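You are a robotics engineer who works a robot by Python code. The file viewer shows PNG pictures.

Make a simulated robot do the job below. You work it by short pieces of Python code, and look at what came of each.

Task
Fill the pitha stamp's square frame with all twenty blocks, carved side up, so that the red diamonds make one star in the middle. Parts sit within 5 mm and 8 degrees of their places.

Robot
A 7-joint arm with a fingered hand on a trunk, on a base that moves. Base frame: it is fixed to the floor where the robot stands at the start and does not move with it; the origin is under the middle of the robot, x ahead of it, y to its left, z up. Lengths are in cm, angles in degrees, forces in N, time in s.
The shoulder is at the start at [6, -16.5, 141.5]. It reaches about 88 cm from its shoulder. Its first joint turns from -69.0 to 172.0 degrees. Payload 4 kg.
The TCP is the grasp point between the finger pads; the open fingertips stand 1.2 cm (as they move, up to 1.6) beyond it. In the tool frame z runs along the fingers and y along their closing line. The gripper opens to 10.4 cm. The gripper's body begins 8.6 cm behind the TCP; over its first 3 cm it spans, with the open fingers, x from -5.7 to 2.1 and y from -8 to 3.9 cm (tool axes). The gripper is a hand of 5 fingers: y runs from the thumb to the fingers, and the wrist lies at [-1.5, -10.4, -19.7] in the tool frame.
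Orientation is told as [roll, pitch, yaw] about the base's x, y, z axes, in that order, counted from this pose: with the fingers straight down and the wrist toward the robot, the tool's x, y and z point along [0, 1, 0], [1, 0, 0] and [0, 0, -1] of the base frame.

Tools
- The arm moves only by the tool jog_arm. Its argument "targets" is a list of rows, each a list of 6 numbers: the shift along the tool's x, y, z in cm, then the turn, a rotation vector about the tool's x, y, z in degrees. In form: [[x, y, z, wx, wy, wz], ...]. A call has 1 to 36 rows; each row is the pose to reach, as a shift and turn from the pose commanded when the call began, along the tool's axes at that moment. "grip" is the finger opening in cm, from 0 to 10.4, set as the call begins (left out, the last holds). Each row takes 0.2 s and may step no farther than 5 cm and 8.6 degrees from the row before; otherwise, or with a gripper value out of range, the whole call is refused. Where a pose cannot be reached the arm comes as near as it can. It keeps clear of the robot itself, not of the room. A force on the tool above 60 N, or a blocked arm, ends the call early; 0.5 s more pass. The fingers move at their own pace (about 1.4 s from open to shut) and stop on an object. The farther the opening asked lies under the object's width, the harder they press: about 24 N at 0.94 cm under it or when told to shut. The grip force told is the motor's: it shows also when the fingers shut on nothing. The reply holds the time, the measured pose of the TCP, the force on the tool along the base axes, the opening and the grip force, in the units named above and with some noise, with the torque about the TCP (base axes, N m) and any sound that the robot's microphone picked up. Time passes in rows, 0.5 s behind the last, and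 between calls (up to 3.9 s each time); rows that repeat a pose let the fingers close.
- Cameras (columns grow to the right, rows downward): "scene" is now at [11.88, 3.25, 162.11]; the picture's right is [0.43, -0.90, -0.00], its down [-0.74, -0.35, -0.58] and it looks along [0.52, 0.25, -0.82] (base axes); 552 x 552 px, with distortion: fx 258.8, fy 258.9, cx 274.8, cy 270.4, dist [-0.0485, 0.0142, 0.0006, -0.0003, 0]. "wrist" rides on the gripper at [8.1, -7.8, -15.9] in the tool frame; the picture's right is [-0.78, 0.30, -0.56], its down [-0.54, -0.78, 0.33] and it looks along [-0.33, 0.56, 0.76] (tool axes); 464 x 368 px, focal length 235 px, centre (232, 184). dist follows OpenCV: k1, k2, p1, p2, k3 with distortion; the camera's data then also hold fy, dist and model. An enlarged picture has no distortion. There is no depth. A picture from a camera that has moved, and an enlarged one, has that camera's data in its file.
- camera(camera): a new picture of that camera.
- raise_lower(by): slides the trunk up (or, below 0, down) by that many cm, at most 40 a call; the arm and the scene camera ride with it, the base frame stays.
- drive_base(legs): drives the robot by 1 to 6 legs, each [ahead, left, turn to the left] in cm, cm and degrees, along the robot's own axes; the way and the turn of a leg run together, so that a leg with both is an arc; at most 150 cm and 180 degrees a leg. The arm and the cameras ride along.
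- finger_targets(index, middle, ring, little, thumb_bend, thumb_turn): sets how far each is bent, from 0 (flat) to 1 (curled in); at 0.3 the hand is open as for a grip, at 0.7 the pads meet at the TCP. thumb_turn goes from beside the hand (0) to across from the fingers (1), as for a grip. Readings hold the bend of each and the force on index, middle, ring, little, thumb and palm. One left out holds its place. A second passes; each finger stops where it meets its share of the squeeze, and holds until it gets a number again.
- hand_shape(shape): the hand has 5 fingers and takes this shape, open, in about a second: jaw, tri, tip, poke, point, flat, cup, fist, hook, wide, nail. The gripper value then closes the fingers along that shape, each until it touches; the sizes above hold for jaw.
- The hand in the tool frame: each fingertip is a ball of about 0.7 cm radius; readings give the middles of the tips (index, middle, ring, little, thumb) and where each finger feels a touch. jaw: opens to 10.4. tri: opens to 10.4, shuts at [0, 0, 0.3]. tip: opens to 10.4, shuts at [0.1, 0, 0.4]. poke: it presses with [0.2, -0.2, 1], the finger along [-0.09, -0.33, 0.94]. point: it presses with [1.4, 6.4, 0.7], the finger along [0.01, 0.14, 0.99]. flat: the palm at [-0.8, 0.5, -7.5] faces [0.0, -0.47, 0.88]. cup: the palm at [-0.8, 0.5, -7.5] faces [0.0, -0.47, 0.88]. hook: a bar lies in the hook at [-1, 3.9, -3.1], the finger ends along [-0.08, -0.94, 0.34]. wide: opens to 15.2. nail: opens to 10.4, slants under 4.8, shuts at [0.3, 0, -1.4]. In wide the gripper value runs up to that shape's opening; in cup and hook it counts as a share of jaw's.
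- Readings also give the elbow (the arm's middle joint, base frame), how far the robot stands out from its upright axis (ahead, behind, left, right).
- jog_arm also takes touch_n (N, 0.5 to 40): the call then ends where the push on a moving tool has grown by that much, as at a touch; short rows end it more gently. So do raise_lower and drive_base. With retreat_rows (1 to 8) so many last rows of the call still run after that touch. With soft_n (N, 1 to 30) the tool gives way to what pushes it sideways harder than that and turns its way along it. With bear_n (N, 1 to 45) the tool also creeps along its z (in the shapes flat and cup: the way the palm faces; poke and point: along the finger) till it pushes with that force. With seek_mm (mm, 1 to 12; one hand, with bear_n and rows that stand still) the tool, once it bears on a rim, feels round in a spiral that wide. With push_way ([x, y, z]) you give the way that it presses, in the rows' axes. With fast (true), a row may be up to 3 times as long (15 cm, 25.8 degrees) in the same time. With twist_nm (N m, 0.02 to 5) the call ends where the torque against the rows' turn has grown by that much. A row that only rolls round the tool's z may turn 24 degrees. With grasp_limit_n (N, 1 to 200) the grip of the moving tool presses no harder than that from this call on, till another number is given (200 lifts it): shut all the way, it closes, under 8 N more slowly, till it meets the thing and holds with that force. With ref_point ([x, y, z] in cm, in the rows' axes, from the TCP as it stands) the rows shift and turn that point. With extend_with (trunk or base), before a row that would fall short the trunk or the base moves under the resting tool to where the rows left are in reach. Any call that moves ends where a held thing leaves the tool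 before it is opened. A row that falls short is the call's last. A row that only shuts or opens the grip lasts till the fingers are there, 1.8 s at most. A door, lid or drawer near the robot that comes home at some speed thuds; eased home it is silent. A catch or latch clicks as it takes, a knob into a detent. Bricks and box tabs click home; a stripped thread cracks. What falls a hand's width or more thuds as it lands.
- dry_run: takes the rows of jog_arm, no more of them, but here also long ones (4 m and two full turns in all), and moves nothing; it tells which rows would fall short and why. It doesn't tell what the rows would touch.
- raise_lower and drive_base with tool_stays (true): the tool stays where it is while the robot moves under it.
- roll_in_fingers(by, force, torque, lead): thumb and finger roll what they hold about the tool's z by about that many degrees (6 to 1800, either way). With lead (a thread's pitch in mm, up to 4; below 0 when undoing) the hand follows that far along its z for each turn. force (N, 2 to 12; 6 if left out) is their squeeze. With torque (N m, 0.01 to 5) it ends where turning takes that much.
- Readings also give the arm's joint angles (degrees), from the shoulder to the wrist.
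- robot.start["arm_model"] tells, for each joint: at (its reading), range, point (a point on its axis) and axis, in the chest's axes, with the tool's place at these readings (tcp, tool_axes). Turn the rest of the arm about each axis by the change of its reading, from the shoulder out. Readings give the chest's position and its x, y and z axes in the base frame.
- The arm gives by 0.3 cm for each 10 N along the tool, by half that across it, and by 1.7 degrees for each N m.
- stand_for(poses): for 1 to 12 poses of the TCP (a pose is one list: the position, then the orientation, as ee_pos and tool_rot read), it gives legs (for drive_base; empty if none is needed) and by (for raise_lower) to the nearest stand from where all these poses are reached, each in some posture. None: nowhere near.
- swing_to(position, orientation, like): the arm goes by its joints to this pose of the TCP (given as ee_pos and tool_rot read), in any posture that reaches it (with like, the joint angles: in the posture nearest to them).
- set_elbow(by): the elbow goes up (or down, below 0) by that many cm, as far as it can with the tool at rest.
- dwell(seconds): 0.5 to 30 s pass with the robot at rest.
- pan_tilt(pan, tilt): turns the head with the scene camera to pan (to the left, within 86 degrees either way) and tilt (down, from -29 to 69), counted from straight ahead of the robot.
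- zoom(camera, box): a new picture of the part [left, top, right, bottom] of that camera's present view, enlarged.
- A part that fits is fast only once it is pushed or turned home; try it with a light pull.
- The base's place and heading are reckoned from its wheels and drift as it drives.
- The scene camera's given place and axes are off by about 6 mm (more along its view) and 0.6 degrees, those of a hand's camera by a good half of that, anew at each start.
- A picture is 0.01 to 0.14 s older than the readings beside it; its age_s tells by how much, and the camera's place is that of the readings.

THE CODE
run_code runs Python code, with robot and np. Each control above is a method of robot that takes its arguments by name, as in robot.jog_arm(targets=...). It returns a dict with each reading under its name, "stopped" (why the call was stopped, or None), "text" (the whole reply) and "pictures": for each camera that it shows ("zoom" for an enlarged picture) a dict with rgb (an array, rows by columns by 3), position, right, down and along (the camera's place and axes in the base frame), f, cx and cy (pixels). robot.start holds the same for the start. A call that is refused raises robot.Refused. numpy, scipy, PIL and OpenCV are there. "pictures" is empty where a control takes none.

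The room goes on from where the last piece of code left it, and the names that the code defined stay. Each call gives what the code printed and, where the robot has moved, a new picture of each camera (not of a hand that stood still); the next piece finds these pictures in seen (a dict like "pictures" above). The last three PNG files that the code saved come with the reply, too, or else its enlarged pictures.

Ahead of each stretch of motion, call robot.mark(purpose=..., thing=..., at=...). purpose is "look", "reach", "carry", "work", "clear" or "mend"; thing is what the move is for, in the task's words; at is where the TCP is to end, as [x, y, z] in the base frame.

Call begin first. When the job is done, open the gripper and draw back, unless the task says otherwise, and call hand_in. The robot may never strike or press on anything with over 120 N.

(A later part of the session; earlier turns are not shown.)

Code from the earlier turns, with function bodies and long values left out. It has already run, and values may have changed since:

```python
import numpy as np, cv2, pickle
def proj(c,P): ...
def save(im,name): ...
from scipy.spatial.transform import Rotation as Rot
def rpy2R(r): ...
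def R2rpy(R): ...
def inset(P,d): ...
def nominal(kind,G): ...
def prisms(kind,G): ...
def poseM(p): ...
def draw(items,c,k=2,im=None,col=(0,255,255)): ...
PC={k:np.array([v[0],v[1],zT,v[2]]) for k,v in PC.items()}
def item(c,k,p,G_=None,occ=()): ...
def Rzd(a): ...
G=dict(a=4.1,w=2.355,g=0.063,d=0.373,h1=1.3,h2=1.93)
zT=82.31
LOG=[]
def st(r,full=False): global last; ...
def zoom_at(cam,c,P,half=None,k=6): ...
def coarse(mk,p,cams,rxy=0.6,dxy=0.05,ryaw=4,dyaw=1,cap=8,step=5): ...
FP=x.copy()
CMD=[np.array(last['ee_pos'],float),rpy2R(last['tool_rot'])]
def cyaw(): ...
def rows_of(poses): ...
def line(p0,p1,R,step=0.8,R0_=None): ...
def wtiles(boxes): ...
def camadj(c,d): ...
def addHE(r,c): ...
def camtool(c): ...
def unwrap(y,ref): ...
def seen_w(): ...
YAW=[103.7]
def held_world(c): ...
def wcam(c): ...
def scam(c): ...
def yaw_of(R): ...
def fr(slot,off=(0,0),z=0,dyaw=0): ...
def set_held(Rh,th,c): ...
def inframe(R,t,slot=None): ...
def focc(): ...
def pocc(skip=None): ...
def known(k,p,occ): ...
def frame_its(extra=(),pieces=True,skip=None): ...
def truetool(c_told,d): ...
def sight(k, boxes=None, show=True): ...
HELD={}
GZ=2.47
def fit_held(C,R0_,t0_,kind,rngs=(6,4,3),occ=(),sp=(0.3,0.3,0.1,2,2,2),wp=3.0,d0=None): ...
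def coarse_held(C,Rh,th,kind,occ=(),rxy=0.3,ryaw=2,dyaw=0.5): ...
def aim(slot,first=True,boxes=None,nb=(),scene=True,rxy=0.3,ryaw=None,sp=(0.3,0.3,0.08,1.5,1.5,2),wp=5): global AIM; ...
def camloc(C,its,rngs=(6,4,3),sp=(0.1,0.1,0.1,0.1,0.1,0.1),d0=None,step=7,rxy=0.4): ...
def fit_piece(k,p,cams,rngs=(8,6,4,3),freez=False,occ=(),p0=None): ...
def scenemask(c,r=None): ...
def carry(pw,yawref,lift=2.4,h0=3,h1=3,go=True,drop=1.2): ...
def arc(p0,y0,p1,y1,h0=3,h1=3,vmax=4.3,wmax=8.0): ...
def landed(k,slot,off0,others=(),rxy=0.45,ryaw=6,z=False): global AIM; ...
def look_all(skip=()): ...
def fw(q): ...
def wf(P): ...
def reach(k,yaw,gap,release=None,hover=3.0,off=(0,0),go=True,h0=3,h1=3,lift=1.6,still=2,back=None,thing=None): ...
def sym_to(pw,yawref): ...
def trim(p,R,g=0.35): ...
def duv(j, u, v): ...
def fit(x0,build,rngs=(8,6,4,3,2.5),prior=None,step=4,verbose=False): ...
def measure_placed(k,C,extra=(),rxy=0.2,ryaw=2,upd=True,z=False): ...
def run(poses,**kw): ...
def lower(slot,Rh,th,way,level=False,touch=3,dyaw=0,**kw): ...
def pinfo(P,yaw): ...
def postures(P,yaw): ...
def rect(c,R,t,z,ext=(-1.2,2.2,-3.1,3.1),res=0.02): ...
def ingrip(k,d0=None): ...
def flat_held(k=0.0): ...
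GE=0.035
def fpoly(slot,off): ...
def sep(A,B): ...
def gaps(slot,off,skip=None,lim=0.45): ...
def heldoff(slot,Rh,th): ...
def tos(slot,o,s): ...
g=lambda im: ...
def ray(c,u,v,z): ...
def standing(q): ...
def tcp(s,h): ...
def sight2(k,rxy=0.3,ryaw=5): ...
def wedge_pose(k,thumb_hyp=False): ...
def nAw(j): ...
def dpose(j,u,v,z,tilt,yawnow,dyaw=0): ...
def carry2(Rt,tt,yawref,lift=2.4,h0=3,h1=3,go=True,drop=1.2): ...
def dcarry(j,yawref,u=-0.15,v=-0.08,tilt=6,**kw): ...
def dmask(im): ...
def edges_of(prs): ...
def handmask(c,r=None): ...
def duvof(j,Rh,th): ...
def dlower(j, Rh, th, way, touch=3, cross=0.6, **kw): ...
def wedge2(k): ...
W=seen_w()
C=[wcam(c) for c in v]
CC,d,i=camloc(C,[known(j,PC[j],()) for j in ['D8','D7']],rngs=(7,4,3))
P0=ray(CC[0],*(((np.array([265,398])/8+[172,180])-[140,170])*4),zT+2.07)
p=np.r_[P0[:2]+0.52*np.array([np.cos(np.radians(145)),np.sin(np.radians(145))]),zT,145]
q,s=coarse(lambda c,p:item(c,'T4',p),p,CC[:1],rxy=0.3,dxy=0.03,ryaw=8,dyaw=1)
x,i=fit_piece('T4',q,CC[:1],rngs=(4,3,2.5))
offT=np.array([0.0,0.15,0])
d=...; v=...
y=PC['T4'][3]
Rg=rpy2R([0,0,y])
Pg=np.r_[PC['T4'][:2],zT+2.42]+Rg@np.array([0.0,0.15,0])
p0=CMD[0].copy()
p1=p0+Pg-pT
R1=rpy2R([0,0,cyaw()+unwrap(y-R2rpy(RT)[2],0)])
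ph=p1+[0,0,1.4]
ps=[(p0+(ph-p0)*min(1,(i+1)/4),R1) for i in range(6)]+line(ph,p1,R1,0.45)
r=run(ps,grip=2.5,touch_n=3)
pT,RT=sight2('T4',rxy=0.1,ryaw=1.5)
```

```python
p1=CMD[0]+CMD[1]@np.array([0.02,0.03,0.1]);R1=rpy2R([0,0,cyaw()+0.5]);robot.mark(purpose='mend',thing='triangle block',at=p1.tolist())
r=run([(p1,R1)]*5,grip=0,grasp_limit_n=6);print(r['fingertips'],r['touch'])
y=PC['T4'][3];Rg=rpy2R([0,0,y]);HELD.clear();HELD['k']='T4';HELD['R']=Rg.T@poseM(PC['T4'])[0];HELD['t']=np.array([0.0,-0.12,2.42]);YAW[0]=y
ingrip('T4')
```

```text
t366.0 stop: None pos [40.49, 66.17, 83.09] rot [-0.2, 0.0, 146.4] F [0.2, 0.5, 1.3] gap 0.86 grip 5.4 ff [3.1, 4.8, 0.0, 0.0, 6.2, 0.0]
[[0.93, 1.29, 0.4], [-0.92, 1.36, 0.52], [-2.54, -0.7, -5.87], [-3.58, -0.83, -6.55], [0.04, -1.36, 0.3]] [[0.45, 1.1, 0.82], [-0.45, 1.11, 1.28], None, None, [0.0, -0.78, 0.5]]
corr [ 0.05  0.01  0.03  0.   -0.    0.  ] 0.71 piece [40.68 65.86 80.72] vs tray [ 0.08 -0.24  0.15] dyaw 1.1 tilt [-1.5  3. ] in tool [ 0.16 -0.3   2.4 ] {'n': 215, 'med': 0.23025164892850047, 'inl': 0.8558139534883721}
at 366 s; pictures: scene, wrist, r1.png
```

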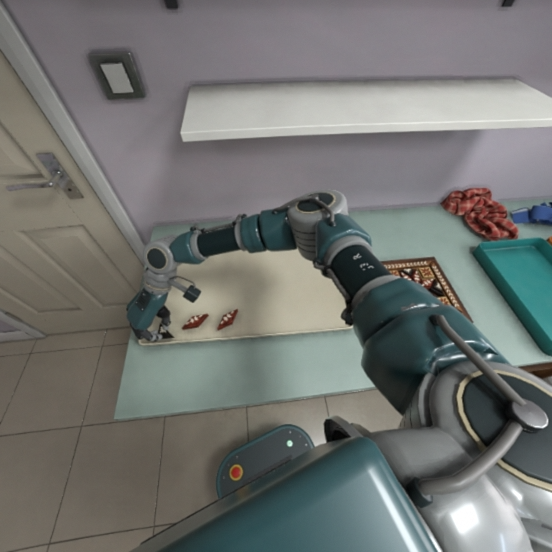

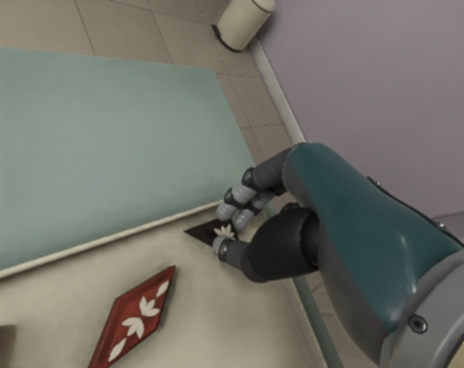

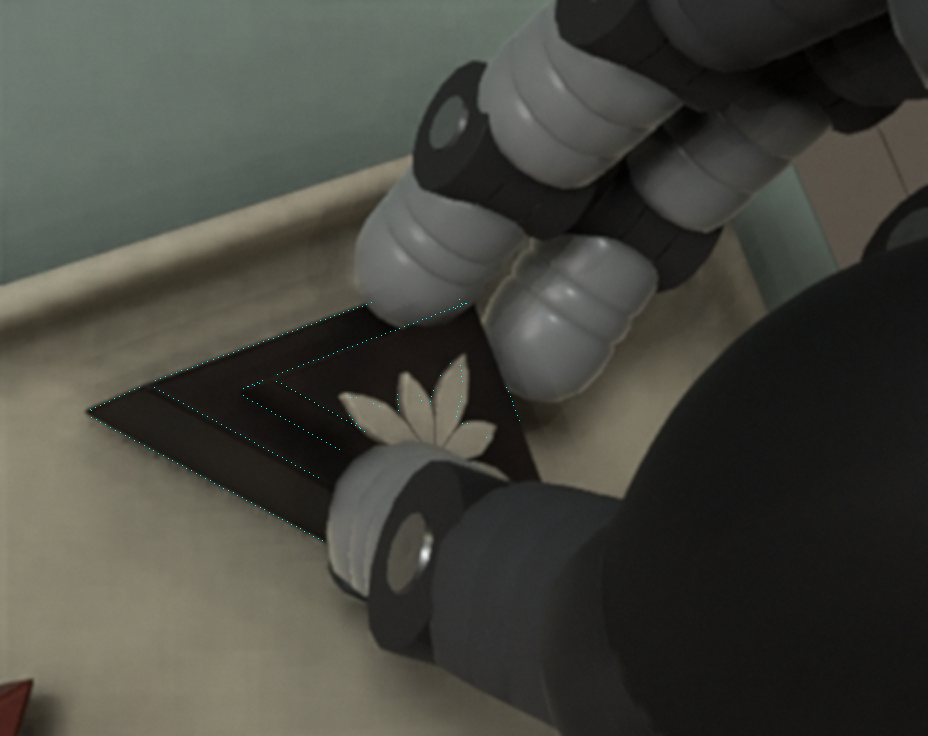

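```python
p0=CMD[0].copy();robot.mark(purpose='carry',thing='triangle block',at=(p0+[0,0,1.0]).tolist())
r=run(line(p0,p0+[0,0,1.0],CMD[1],0.5));print(r['touch'],r['fingertips'])
ingrip('T4')
cs=scam(zoom_at('scene',robot.camera(camera='scene')['pictures']['scene'],CMD[0]-[0,0,1],k=6));Rh,th=held_world(camadj(seen_w(),np.zeros(6)))
save(cv2.resize(g(cs['rgb'][176:376,176:376]),None,fx=4,fy=4,interpolation=cv2.INTER_CUBIC),'r2.png')
```

```text
t366.9 stop: None pos [40.56, 65.95, 83.95] rot [-0.2, 0.0, 146.4] F [-0.3, -0.2, -0.8] gap 0.96 grip 6.6 ff [3.9, 4.9, 0.0, 0.0, 7.2, 0.0]
[[0.54, 1.22, 0.92], [-0.46, 1.15, 1.23], None, None, [0.15, -0.81, 0.39]] [[0.93, 1.29, 0.4], [-0.92, 1.36, 0.52], [-2.5, -0.64, -6.53], [-3.73, -0.6, -7.01], [0.04, -1.36, 0.3]]
corr [ 0.03  0.15  0.06  0.01 -0.    0.  ] 0.66 piece [40.67 65.72 81.56] vs tray [ 0.06 -0.38  0.99] dyaw 0.5 tilt [-2.7  3.4] in tool [ 0.21 -0.32  2.39] {'n': 204, 'med': 0.2612942560583276, 'inl': 0.8774509803921569}
at 367 s; pictures: scene, wrist, r1.png, r2.png
```

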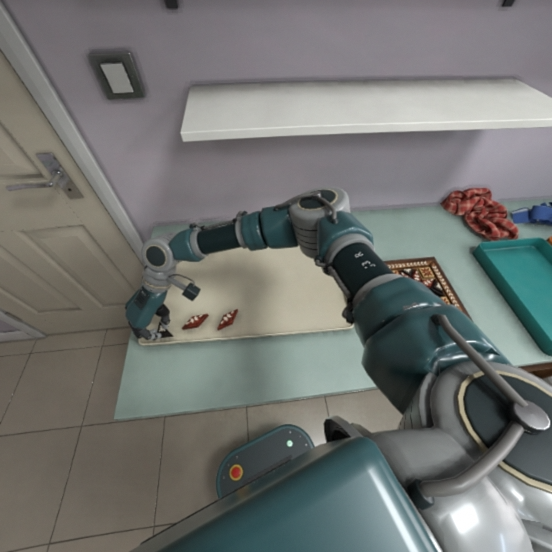

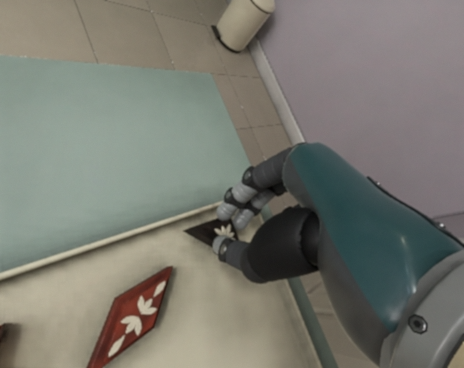

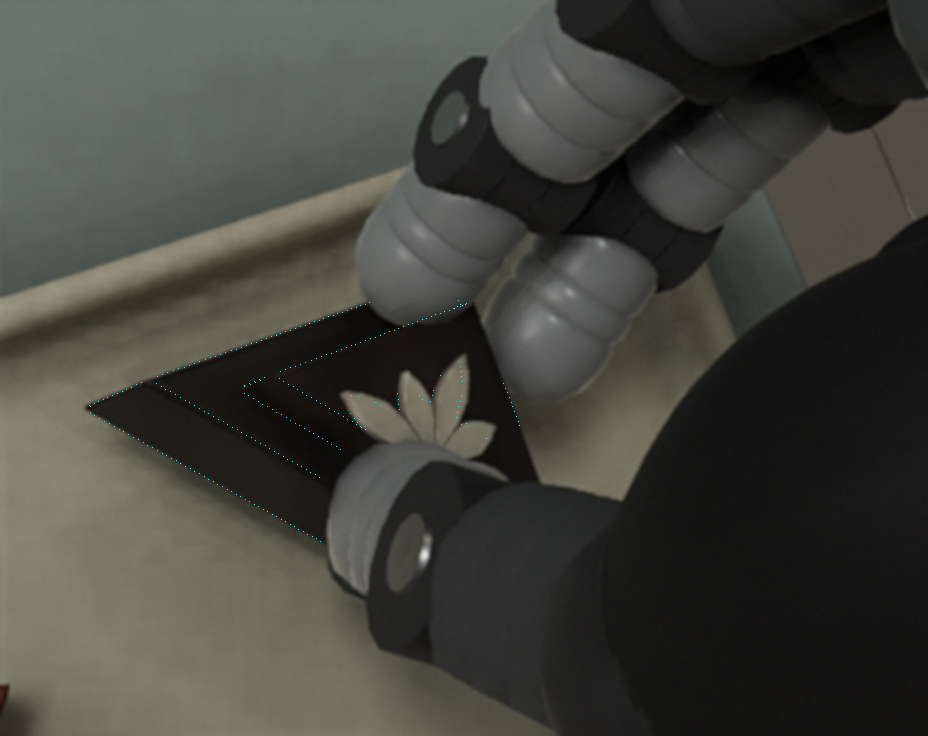

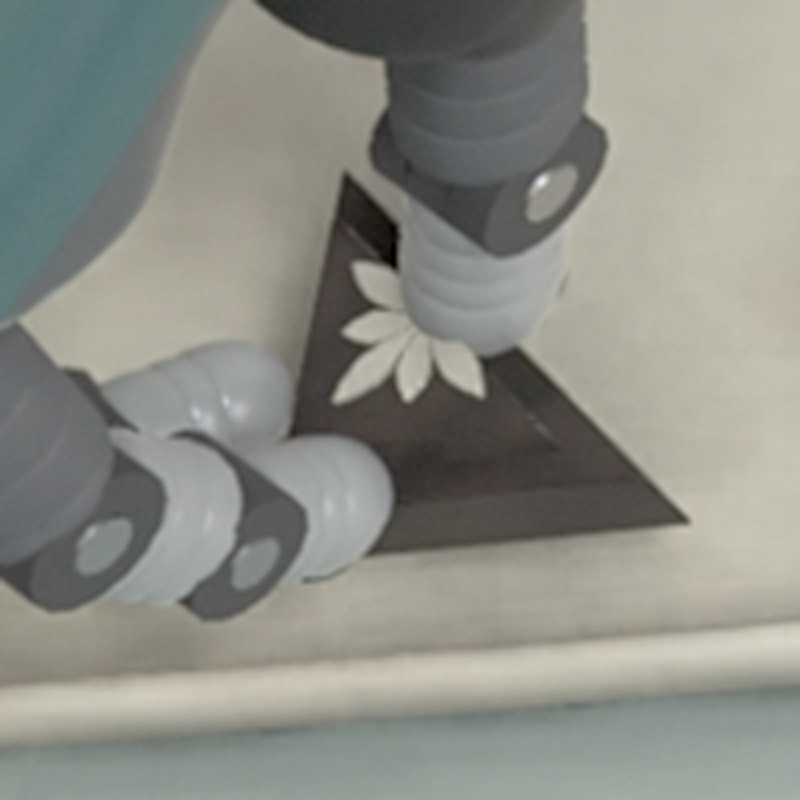

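```python
W=seen_w();v=wtiles([[172,180,288,272],[0,130,300,368]]);Rh,th=held_world(W)
CC,d,i=camloc([wcam(c) for c in v],[known(j,PC[j],()) for j in ['D8','D7']],rngs=(7,4,3));Wt=camadj(W,d);Rh,th=held_world(Wt)
cs=scam(scenemask(zoom_at('scene',robot.camera(camera='scene')['pictures']['scene'],th+[2,-3,0],k=6)));CS,ds,is_=camloc([cs],[known(j,PC[j],()) for j in ['D8','D7']],rngs=(4,3),sp=(0.05,)*6,step=4)
(R2,t2),dd,i2=fit_held(CC[:1]+CS,Rh,th,'T',rngs=(6,4,3,2.5),sp=(0.3,0.3,0.2,4,4,3),wp=3);p,R=camtool(Wt)
print(i2,'tilt',np.degrees((R.T@R2)[:2,2]).round(1),'in tool',(R.T@(t2-p)).round(2));set_held(R2,t2,Wt)
flat_held(0.85)
ok=carry(fr('Tn',tos('Tn',0.0,0.0),2.35),15,lift=1.6,h0=1.5,h1=2.5)
if ok:
    Rh,th=aim('Tn',nb=['D1','S2','S4','B1'],rxy=0.3,ryaw=6,sp=(0.3,0.3,0.08,3,3,3));print(last['fingertips'])
```

```text
{'n': 411, 'med': 0.3432815369792458, 'inl': 0.9002433090024331} tilt [-3.5  3.3] in tool [ 0.23 -0.3   2.42]
30 rows every row is in reach [57.1  -2.19 86.02] [-3.01 -2.82 14.02]
t373.4 stop: None pos [57.12, -2.49, 86.38] rot [-3.0, -2.9, 14.0] F [-0.6, 0.0, -0.5] gap 0.71 grip 3.7 ff [3.3, 3.5, 0.1, 0.0, 4.9, 0.0]
q [94.0, 129.7, -124.1, 113.5, 56.0, -24.5, 20.1] elbow [19.07, -13.79, 120.55] touch [[0.43, 0.91, 0.5], [-0.53, 0.76, 0.4], None, None, [0.06, -0.75, 0.37]]
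corr [-0.04  0.08 -0.    0.   -0.   -0.01] inl 0.77 0.82 true-cmd [-0.11 -0.18  0.28] [-0.02 -0.17  0.06]
held T4 off -0.244 -0.217 z 2.646 yaw -3.68 tilt 4.5 1.1 score 4.6 n 345 inl 0.79 shift in hand [-0.07 -0.1  -0.02] dyaw -3.7
D1 D4 off -0.064 -0.200 z 0.000 yaw 0.86 score 5.5 n 28 inl 1.00 POOR
S2 not seen
S4 Snl off -0.117 0.101 z 0.000 yaw -0.11 score 7.5 n 572 inl 0.89 
B1 Bn off -0.053 -0.066 z 0.000 yaw 0.00 score 6.7 n 1221 inl 0.80 
[[0.94, 1.27, 0.35], [-0.77, 1.2, 0.5], [-2.52, -0.47, -6.37], [-3.62, -0.55, -6.87], [0.17, -1.23, 0.32]]
at 373 s; pictures: scene, wrist, r1.png
```

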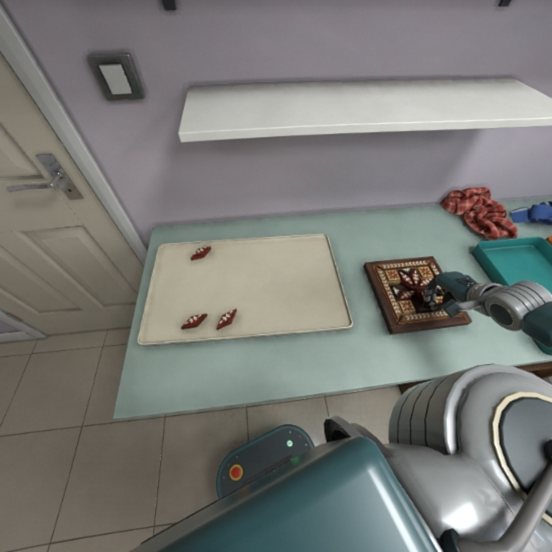

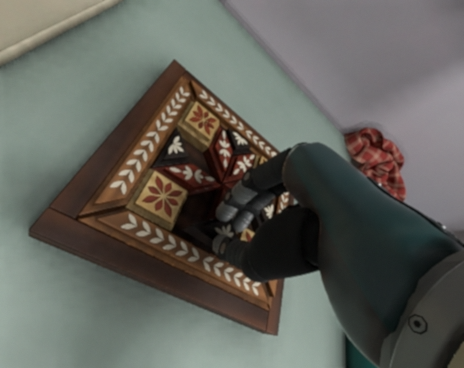

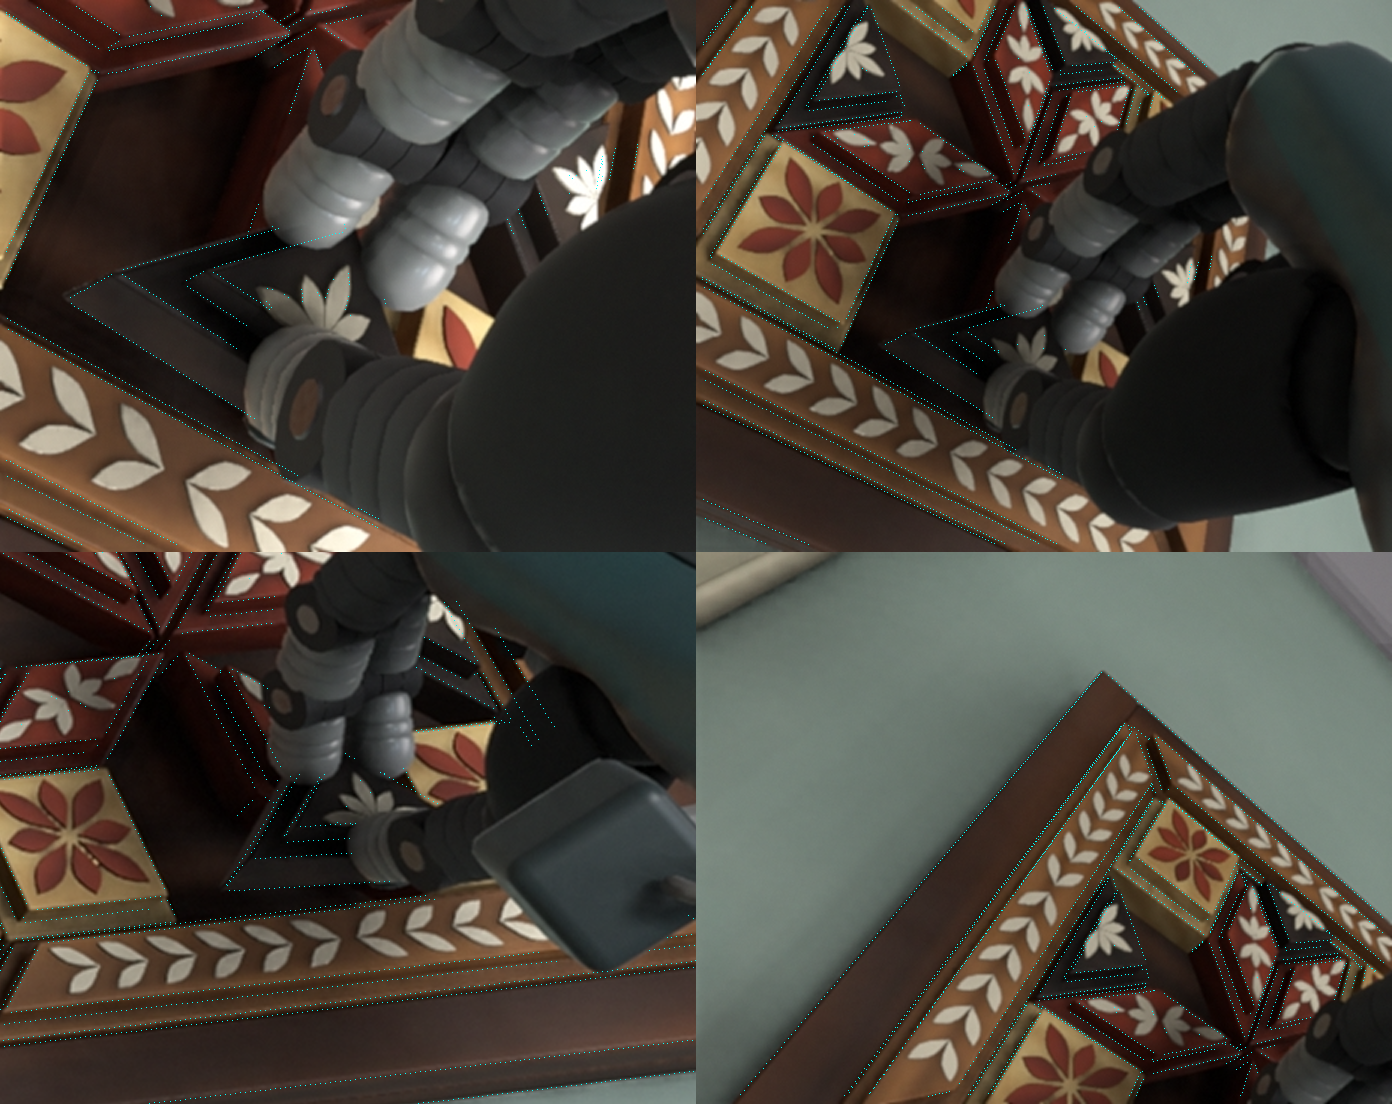

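```python
Rh,th=aim('Tn',first=False,rxy=0.15,ryaw=4,sp=(0.3,0.3,0.15,6,6,4),wp=3)
Rh,th=aim('Tn',first=False,rxy=0.1,ryaw=3,sp=(0.3,0.3,0.15,6,6,4),wp=3)
print(HELD['t'],np.degrees(HELD['R'][:2,2]))
c=AIM['CC'][0];oc=focc()+pocc();im=cv2.resize(g(c['rgb']),None,fx=2,fy=2,interpolation=cv2.INTER_CUBIC);a=draw([(c,prisms('T',G),Rh,th,oc)],c,k=2,im=im)
c=AIM['Cs'][0];im=cv2.resize(g(c['rgb']),None,fx=4,fy=4,interpolation=cv2.INTER_CUBIC);b=draw([(c,prisms('T',G),Rh,th,oc)],c,k=4,im=im);uv=(proj(c,th+[0,0,1])[0]*4).astype(int)
save(a,'r1.png');save(b[uv[1]-300:uv[1]+300,uv[0]-400:uv[0]+400],'r2.png')
```

```text
corr [-0.04  0.08 -0.01  0.   -0.01 -0.02] inl 0.77 0.82 true-cmd [-0.11 -0.18  0.28] [-0.02 -0.18  0.05]
held T4 off -0.246 -0.270 z 2.637 yaw -4.14 tilt 4.9 2.3 score 6.2 n 340 inl 0.78 shift in hand [-0.05 -0.    0.01] dyaw -0.5
corr [-0.04  0.08 -0.01  0.   -0.01 -0.02] inl 0.77 0.82 true-cmd [-0.11 -0.18  0.28] [-0.02 -0.18  0.05]
held T4 off -0.254 -0.263 z 2.654 yaw -4.15 tilt 4.9 2.3 score 6.1 n 342 inl 0.78 shift in hand [ 0.01 -0.01 -0.02] dyaw -0.0
[ 0.09 -0.39  2.4 ] [-0.6   7.82]
at 373 s; pictures: r1.png, r2.png
```

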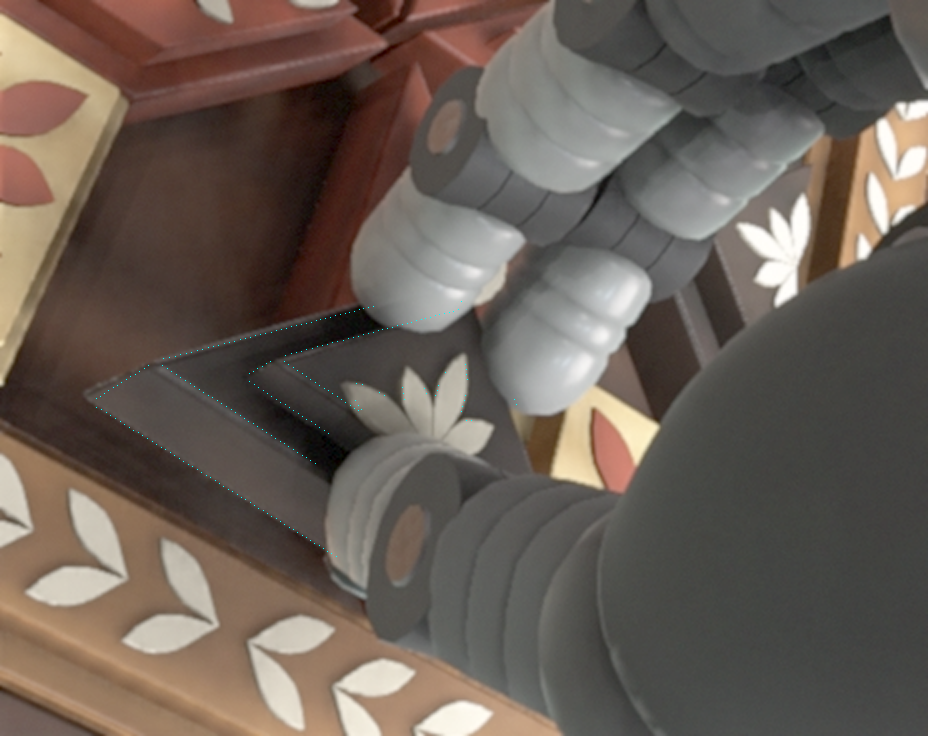

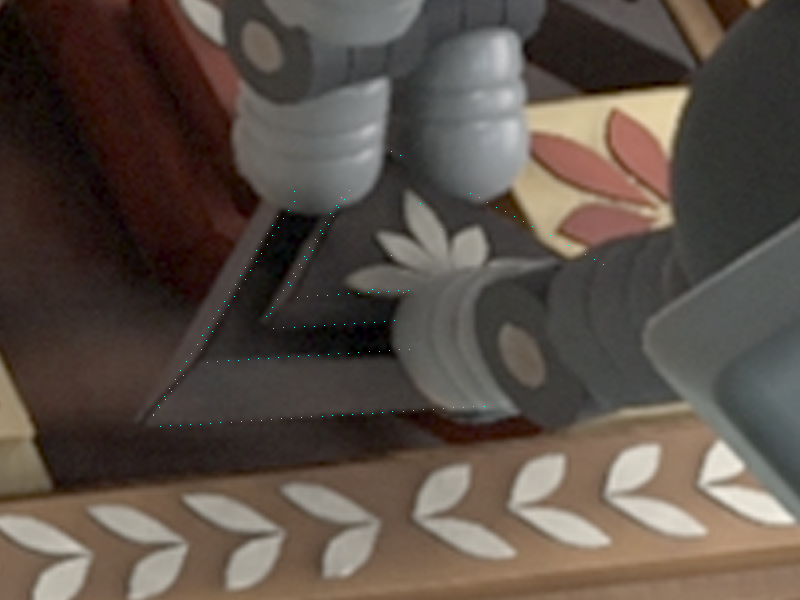

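```python
def avgzoom(cam,box,n=6):
    zs=[robot.zoom(camera=cam,box=[float(b) for b in box])['pictures']['zoom'] for i in range(n)]
    c=dict(zs[0]);c['rgbf']=np.mean([z['rgb'].astype(np.float32) for z in zs],0);c['rgb']=np.clip(c['rgbf']+0.5,0,255).astype(np.uint8)
    for kk in ('position','along','right','down'): c[kk]=np.mean([z[kk] for z in zs],0)
    return c
def boost(c):
    c['_f']=cv2.GaussianBlur(np.log(c['rgbf']+8)*90,(0,0),0.9);return c
sc0=robot.camera(camera='scene')['pictures']['scene'];uv=proj(sc0,(th+FP[:3])/2+[0,0,1])[0]
cS=scam(scenemask(avgzoom('scene',[uv[0]-46,uv[1]-46,uv[0]+46,uv[1]+46])));cW=[wcam(handmask(avgzoom('wrist',b,4))) for b in ([172,180,288,272],[130,130,330,289],[40,20,270,202],[40,150,270,332])]
ho=[(prisms('T',G),Rh,th)]
CC,d,i=camloc(cW,frame_its(ho),rngs=(6,4,3));CS,ds,is_=camloc([cS],frame_its(ho),rngs=(4,3),sp=(0.05,)*6,step=4);print(d,i,ds,is_)
print(CC[0].keys())
A_=boost(CC[0]);B_=boost(CS[0])
ga=lambda c:np.clip(255*(c['rgbf']/110.)**0.7,0,255).astype(np.uint8)
uv=proj(B_,th+[0,0,1])[0].astype(int);SB=(uv[0]-70,uv[1]-50)
b=cv2.resize(ga(B_)[SB[1]:SB[1]+100,SB[0]:SB[0]+140],None,fx=8,fy=8,interpolation=cv2.INTER_CUBIC);save(b,'r2.png')
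a=cv2.resize(ga(A_)[120:320,20:300],None,fx=4,fy=4,interpolation=cv2.INTER_CUBIC);save(a,'r1.png')
res_=[]
for tx in (0,3,6):
  for ty in (-4,-1,2):
    Rf=Rzd(FP[3]);R0_=Rot.from_rotvec(Rf@np.radians([-ty,tx,0])).as_matrix()@Rzd(yaw_of(Rh));top=th+Rh@[0,0,2.02];t0_=top-R0_@[0,0,2.02]
    (R2,t2),dd,i2=fit_held([A_,B_],R0_,t0_,'T',rngs=(5,4,3,2.5),occ=focc()+pocc(),sp=(0.3,0.3,0.15,6,6,4),wp=2);print(tx,ty,inframe(R2,t2,'Tn'),i2);res_.append((i2['inl']*i2['n'],R2,t2))
```

```text
[-0.04  0.08 -0.    0.   -0.01 -0.02] {'n': 2861, 'med': 0.46023909048247286, 'inl': 0.7675637888850052} [ 0.03 -0.03 -0.04 -0.01  0.    0.  ] {'n': 2659, 'med': 0.3078291961954924, 'inl': 0.815344114328695}
dict_keys(['position', 'right', 'down', 'along', 'f', 'cx', 'cy', 'age_s', 'rgb', 'rgbf', '_mask', '_f', '_g'])
0 -4 off -0.261 0.035 z 2.706 yaw -1.79 tilt 3.9 -3.1 {'n': 332, 'med': 0.3213461789141695, 'inl': 0.7951807228915663}
0 -1 off -0.260 0.031 z 2.702 yaw -1.78 tilt 4.0 -3.0 {'n': 335, 'med': 0.3054077544247524, 'inl': 0.7880597014925373}
0 2 off -0.260 0.031 z 2.703 yaw -1.78 tilt 4.0 -3.0 {'n': 335, 'med': 0.317110714887212, 'inl': 0.7880597014925373}
3 -4 off -0.262 0.036 z 2.707 yaw -1.74 tilt 4.0 -3.1 {'n': 332, 'med': 0.31655328011277095, 'inl': 0.7951807228915663}
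3 -1 off -0.261 0.035 z 2.706 yaw -1.75 tilt 4.0 -3.1 {'n': 335, 'med': 0.3111220461703062, 'inl': 0.7880597014925373}
3 2 off -0.274 -0.244 z 2.694 yaw -4.30 tilt 4.8 2.4 {'n': 350, 'med': 0.3655252364802053, 'inl': 0.76}
6 -4 off -0.262 0.036 z 2.707 yaw -1.74 tilt 4.0 -3.1 {'n': 333, 'med': 0.3207570035126916, 'inl': 0.7927927927927928}
6 -1 off -0.275 -0.238 z 2.696 yaw -4.27 tilt 4.8 2.3 {'n': 350, 'med': 0.3531702437089199, 'inl': 0.7571428571428571}
6 2 off -0.276 -0.242 z 2.698 yaw -4.31 tilt 4.8 2.4 {'n': 349, 'med': 0.3535388855366019, 'inl': 0.7621776504297995}
at 373 s; pictures: r2.png, r1.png
```

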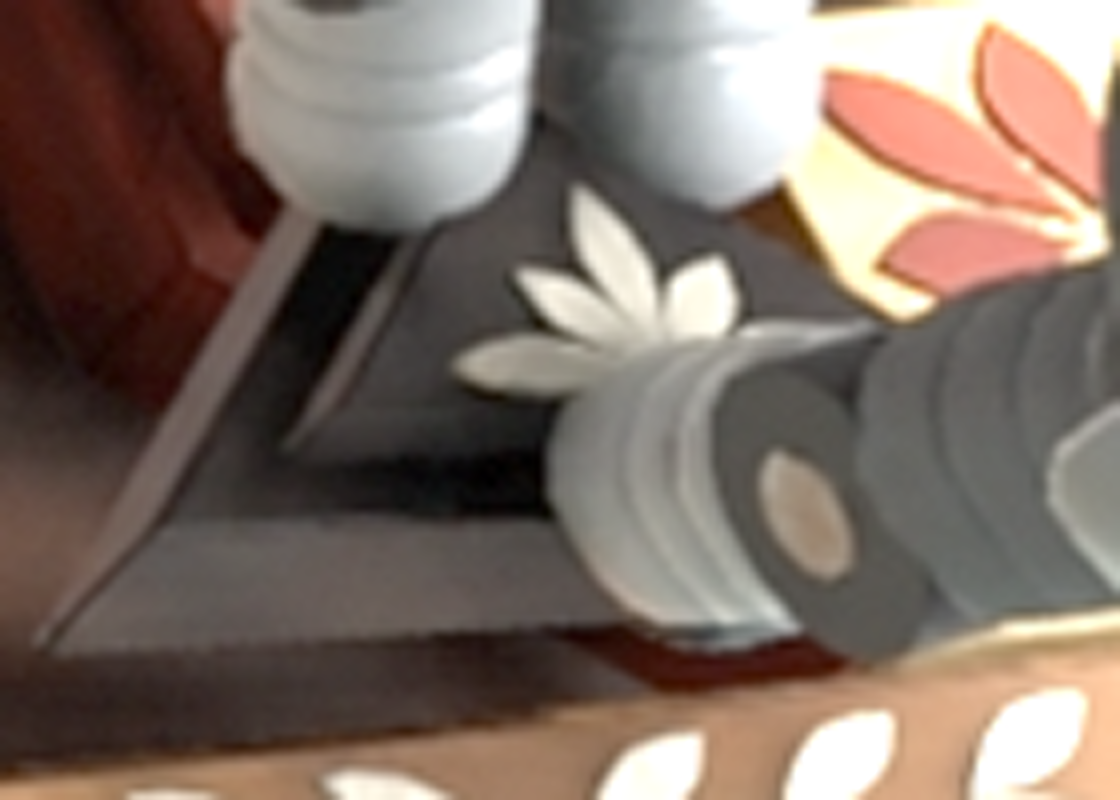

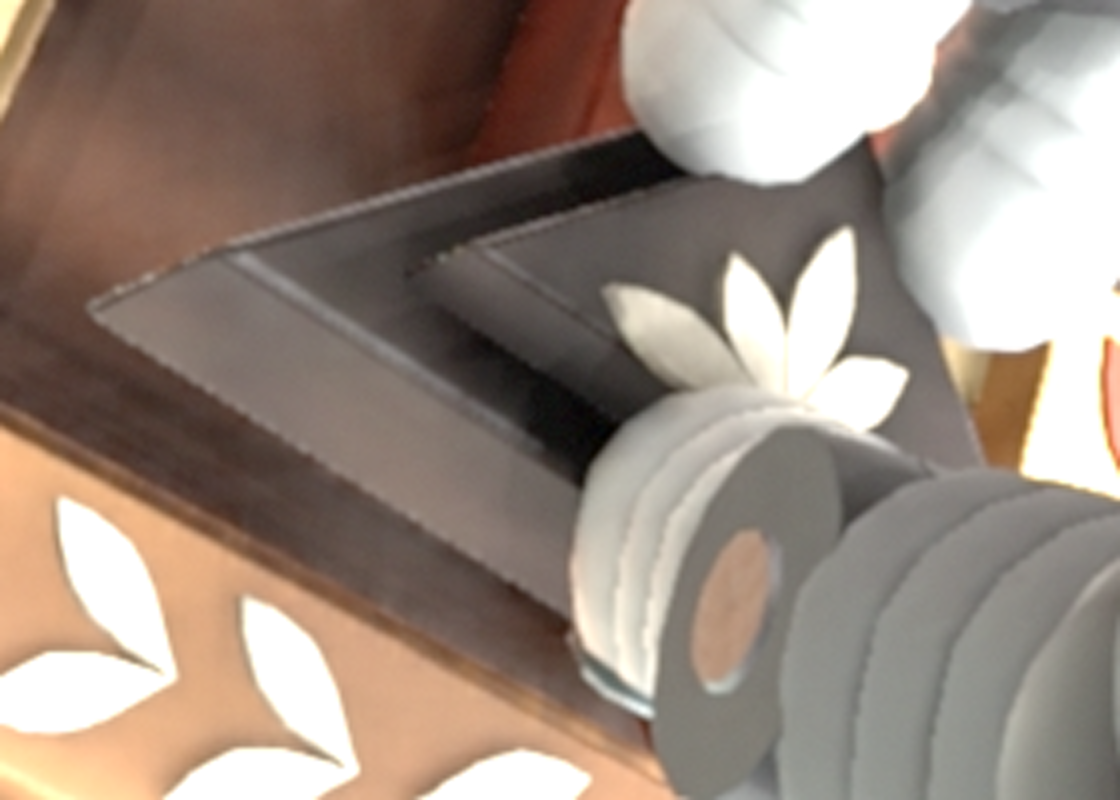

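```python
_,Rh,th=res_[0];W=seen_w()
def aim2(slot,Rh,th,spread=3,show=True,nb=()):
    k=HELD['k'];sc0=robot.camera(camera='scene')['pictures']['scene'];uv=proj(sc0,(th+FP[:3])/2+[0,0,1])[0]
    cS=scam(scenemask(avgzoom('scene',[uv[0]-46,uv[1]-46,uv[0]+46,uv[1]+46],5)));raw=[handmask(avgzoom('wrist',b,3)) for b in ([172,180,288,272],[130,130,330,289],[40,20,270,202],[40,150,270,332],[150,186,380,368])]
    W=seen_w();Rh,th=held_world(W);ho=[(prisms(k[0],G),Rh,th)]
    CC,d,i=camloc([wcam(c) for c in raw],frame_its(ho),rngs=(9,6,4,3));CS,ds,is_=camloc([cS],frame_its(ho),rngs=(4,3),sp=(0.05,)*6,step=4)
    Wt=camadj(W,d);Rh,th=held_world(Wt);A_=boost(dict(CC[0]));B_=boost(dict(CS[0]));oc=focc()+pocc();out=[]
    Rh,th,s=coarse_held([CC[0]],Rh,th,k[0],oc,rxy=0.2,ryaw=3,dyaw=1)
    for tx,ty in [(0,0),(spread,0),(-spread,0),(0,spread),(0,-spread)]:
        R0_=Rot.from_rotvec(np.radians([-ty,tx,0])).as_matrix()@Rh;top=th+Rh@[0,0,2.02];t0_=top-R0_@[0,0,2.02]
        (R2,t2),dd,i2=fit_held([A_,B_],R0_,t0_,k[0],rngs=(5,4,3,2.5),occ=oc,sp=(0.3,0.3,0.12,6,6,4),wp=2);out.append((i2['inl'],R2,t2));print('  ',inframe(R2,t2,slot),'n %d inl %.3f med %.3f'%(i2['n'],i2['inl'],i2['med']))
    _,R2,t2=max(out,key=lambda o:o[0]);p,R=camtool(Wt);set_held(R2,t2,Wt)
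    print('held',k,inframe(R2,t2,slot),'in tool',HELD['t'].round(2),np.degrees(HELD['R'][:2,2]).round(1),'loc %.2f %.2f'%(i['inl'],is_['inl']),'true-cmd',(p-CMD[0]).round(2))
    ho=[(prisms(k[0],G),R2,t2)]
    for j in nb: measure_placed(j,CC+CS,ho,rxy=0.1,ryaw=1.5)
    ga=lambda c:np.clip(255*(c['rgbf']/200.)**0.6,0,255).astype(np.uint8)
    its=frame_its(ho)+[(prisms(k[0],G),R2,t2,oc)]
    a=draw([(A_,)+it for it in its],A_,k=1.5,im=cv2.resize(ga(A_),None,fx=1.5,fy=1.5,interpolation=cv2.INTER_CUBIC))
    b=draw([(B_,)+it for it in its],B_,k=3,im=cv2.resize(ga(B_),None,fx=3,fy=3,interpolation=cv2.INTER_CUBIC));uv=proj(B_,t2+[0,0,1])[0]*3
    u=int(np.clip(uv[0],348,1656-348));v_=int(np.clip(uv[1],276,1656-276));save(np.hstack([a,b[v_-276:v_+276,u-348:u+348]]),'r1.png')
    AIM.update(CC=CC,Cs=CS,d=d,W=W,Wt=Wt);return R2,t2
def tri2(c1,uv1,c2,uv2):
    M=np.zeros((3,3));b=np.zeros(3)
    for c,uv in((c1,uv1),(c2,uv2)):
        dd=np.array(c['along'])+np.array(c['right'])*(uv[0]-c['cx'])/c['f']+np.array(c['down'])*(uv[1]-c['cy'])/c['f'];dd/=np.linalg.norm(dd);P=np.eye(3)-np.outer(dd,dd);M+=P;b+=P@c['position']
    return np.linalg.solve(M,b)
for w_,s_ in [((572,640),(650,630)),((650,715),(790,632))]:
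    X=tri2(A_,(20+w_[0]/4,120+w_[1]/4),B_,(SB[0]+s_[0]/8,SB[1]+s_[1]/8));print('nail in piece',Rh.T@(X-th))
set_held(Rh,th,camadj(W,d));Rh,th=aim2('Tn',Rh,th)
```

```text
nail in piece [-1.74  0.34  1.38]
nail in piece [-2.47  0.59  2.59]
   off -0.276 -0.225 z 2.703 yaw -4.11 tilt 4.7 2.0 n 347 inl 0.761 med 0.362
   off -0.279 -0.226 z 2.709 yaw -4.16 tilt 4.8 2.1 n 345 inl 0.765 med 0.361
   off -0.258 -0.240 z 2.658 yaw -4.02 tilt 4.8 1.8 n 346 inl 0.769 med 0.394
   off -0.277 -0.231 z 2.703 yaw -4.21 tilt 4.8 2.2 n 345 inl 0.759 med 0.362
   off -0.265 0.042 z 2.715 yaw -1.71 tilt 3.9 -3.2 n 332 inl 0.786 med 0.326
held T4 off -0.265 0.042 z 2.715 yaw -1.71 tilt 3.9 -3.2 in tool [ 0.4  -0.41  2.32] [-6.1  7. ] loc 0.77 0.82 true-cmd [-0.11 -0.18  0.28]
at 373 s; pictures: r1.png
```

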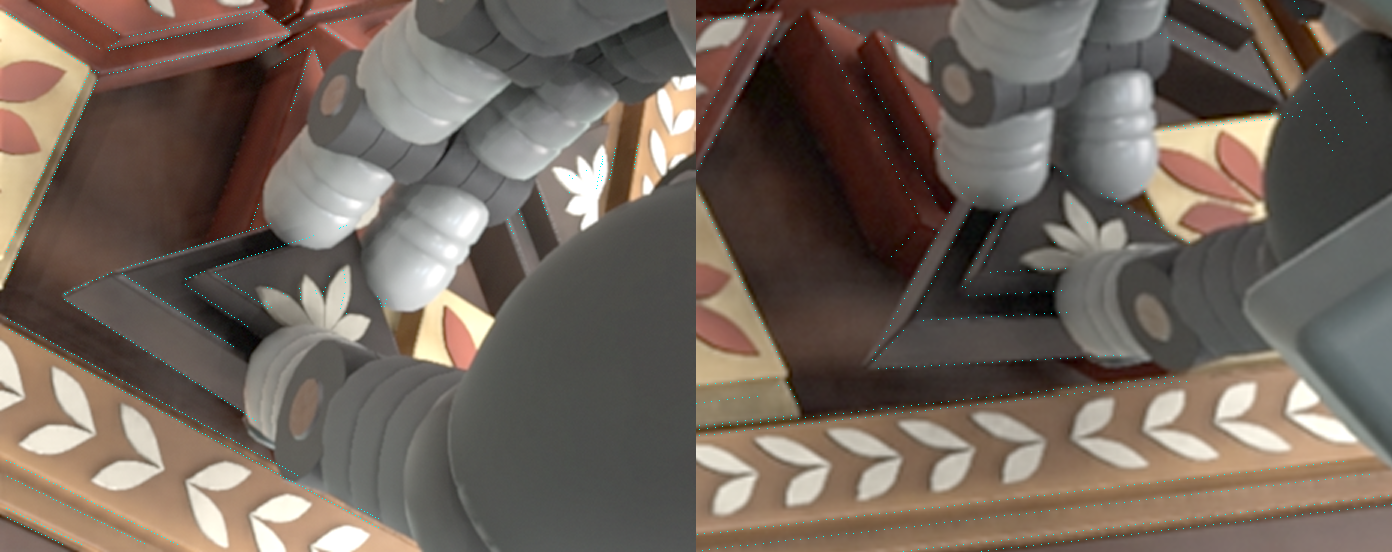

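```python
def tlower(slot,Rh,th,way,touch=3):
    ps=[]
    for o,s,z,tl,f in way:
        pw=fr(slot,tos(slot,o,s),z);Rt=Rzd(pw[3])@Ry_(tl);dR=Rot.from_rotvec(Rot.from_matrix(Rt@Rh.T).as_rotvec()*f).as_matrix()
        ps.append((pw[:3]+dR@(CMD[0]-th),dR@CMD[1]))
    r=robot.dry_run(targets=rows_of(ps))
    if 'every row' not in r['text']: print(r['text']);raise RuntimeError('not in reach')
    robot.mark(purpose='carry',thing='triangle block',at=ps[-1][0].tolist());return run(ps,touch_n=touch)
Ry_=lambda a:Rot.from_euler('y',a,degrees=True).as_matrix()
def corners(Rh,th,kind='T'): return ((np.c_[inset(nominal(kind,G),GE),np.zeros(3 if kind=='T' else 4)]@Rh.T+th)[:,2]-FP[2]).round(2)
r=tlower('Tn',Rh,th,[(0.1,0,2.45,4,0.5),(0.0,0.0,2.15,4,1),(0.0,0.0,1.9,4,1),(0.0,0.0,1.72,4,1)])
print(last['touch'],last['joint angles'],last['bend'])
Rh,th=aim2('Tn',Rh,th,nb=['S4','B1']);print(corners(Rh,th),gaps('Tn',heldoff('Tn',Rh,th)))
```

```text
t375.1 stop: None pos [57.28, -2.09, 85.24] rot [-6.3, -3.0, 16.0] F [0.5, -0.2, -0.2] gap 0.71 grip 4.5 ff [3.3, 3.5, 0.0, 0.0, 4.8, 0.0]
[[0.49, 0.89, 0.47], [-0.46, 0.84, 0.49], None, None, [0.11, -0.76, 0.39]] [97.8, 129.7, -127.4, 113.7, 48.8, -26.1, 21.9] [0.65, 0.66, 1.0, 1.0, 0.67, 1.0]
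   off 0.111 0.109 z 1.650 yaw -0.41 tilt 3.5 0.4 n 319 inl 0.834 med 0.452
   off 0.135 0.086 z 1.602 yaw 0.57 tilt 4.2 -0.2 n 326 inl 0.755 med 0.430
   off 0.111 0.110 z 1.652 yaw -0.40 tilt 3.5 0.4 n 321 inl 0.829 med 0.448
   off 0.110 -0.139 z 1.659 yaw -2.11 tilt 4.5 5.1 n 333 inl 0.769 med 0.406
   off 0.112 0.109 z 1.649 yaw -0.40 tilt 3.5 0.3 n 321 inl 0.832 med 0.452
held T4 off 0.111 0.109 z 1.650 yaw -0.41 tilt 3.5 0.4 in tool [ 0.38 -0.39  2.34] [-5.9  6.5] loc 0.74 0.82 true-cmd [-0.05 -0.01  0.23]
S4 Snl off -0.118 0.113 z 0.000 yaw -0.07 score 7.2 n 739 inl 0.92 
B1 Bn off -0.056 -0.051 z 0.000 yaw -0.03 score 6.7 n 1572 inl 0.77 
[1.53 1.69 1.73] {'Bn': 0.218, 'Snr': 0.344, 'Snl': 0.119, 'D4': 0.114}
at 375 s; pictures: scene, wrist, r1.png
```

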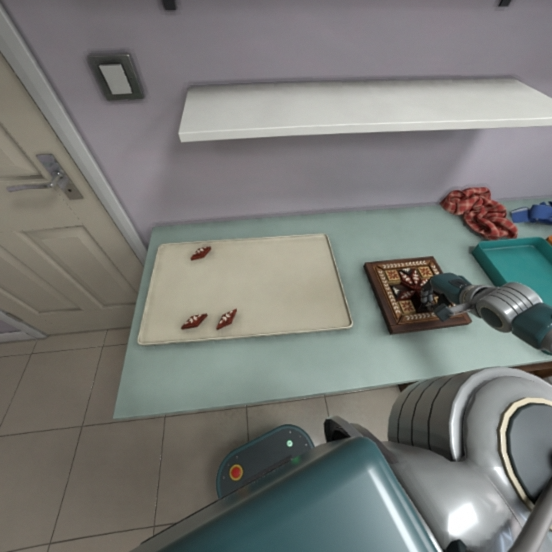

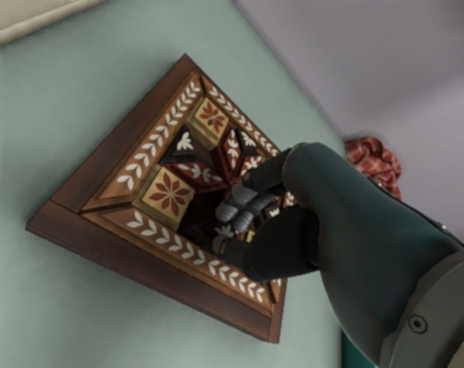

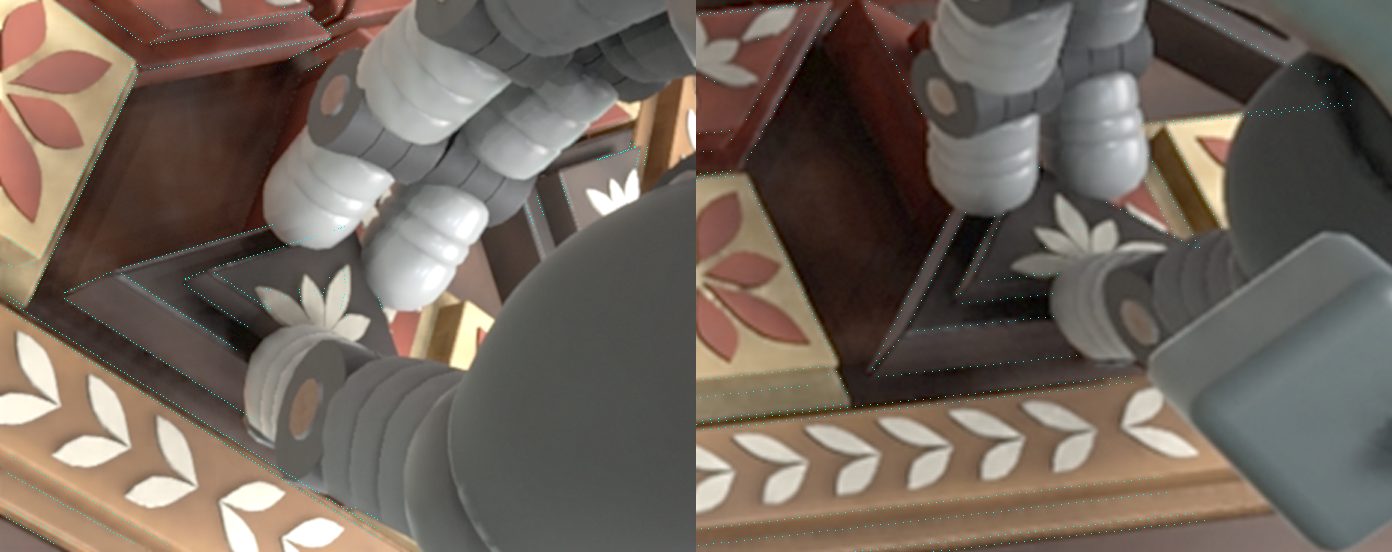

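```python
r=tlower('Tn',Rh,th,[(0.01,0.0,1.63,3.5,0.5),(0.01,0.0,1.5,3.5,0.5),(0.01,0.0,1.36,3.5,0.5),(0.02,0.02,1.26,3.5,0.5),(0.05,0.09,1.2,3.5,0.5)],touch=2.5)
print(last['touch'],last['bend'])
Rh,th=aim2('Tn',Rh,th,nb=['S4','B1']);print(corners(Rh,th),gaps('Tn',heldoff('Tn',Rh,th)))
```

```text
t376.4 stop: None pos [57.35, -2.15, 84.86] rot [-6.0, -2.9, 16.3] F [-0.6, 0.3, 0.6] gap 0.71 grip 3.7 ff [3.4, 3.4, 0.0, 0.0, 5.0, 0.1]
[[0.5, 0.9, 0.57], [-0.46, 0.83, 0.45], None, None, [0.0, -0.72, 0.45]] [0.65, 0.66, 1.0, 1.0, 0.67, 1.0]
   off 0.030 0.024 z 1.206 yaw 0.01 tilt 3.6 -0.4 n 326 inl 0.767 med 0.420
   off 0.029 0.026 z 1.208 yaw 0.02 tilt 3.6 -0.5 n 325 inl 0.766 med 0.413
   off 0.141 -0.069 z 1.266 yaw -0.29 tilt 0.3 1.9 n 334 inl 0.740 med 0.309
   off 0.015 -0.234 z 1.235 yaw -2.24 tilt 4.6 5.1 n 337 inl 0.751 med 0.519
   off 0.032 0.023 z 1.201 yaw -0.00 tilt 3.5 -0.5 n 326 inl 0.776 med 0.420
held T4 off 0.032 0.023 z 1.201 yaw -0.00 tilt 3.5 -0.5 in tool [ 0.39 -0.38  2.38] [-6.6  6.5] loc 0.73 0.83 true-cmd [-0.01  0.11  0.27]
S4 Snl off -0.121 0.115 z 0.000 yaw -0.01 score 7.2 n 728 inl 0.95 
B1 Bn off -0.057 -0.051 z 0.000 yaw -0.01 score 6.9 n 1465 inl 0.76 
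[1.08 1.28 1.24] {'Bn': 0.159, 'Snr': 0.251, 'Snl': 0.212, 'D4': 0.116}
at 376 s; pictures: scene, wrist, r1.png
```

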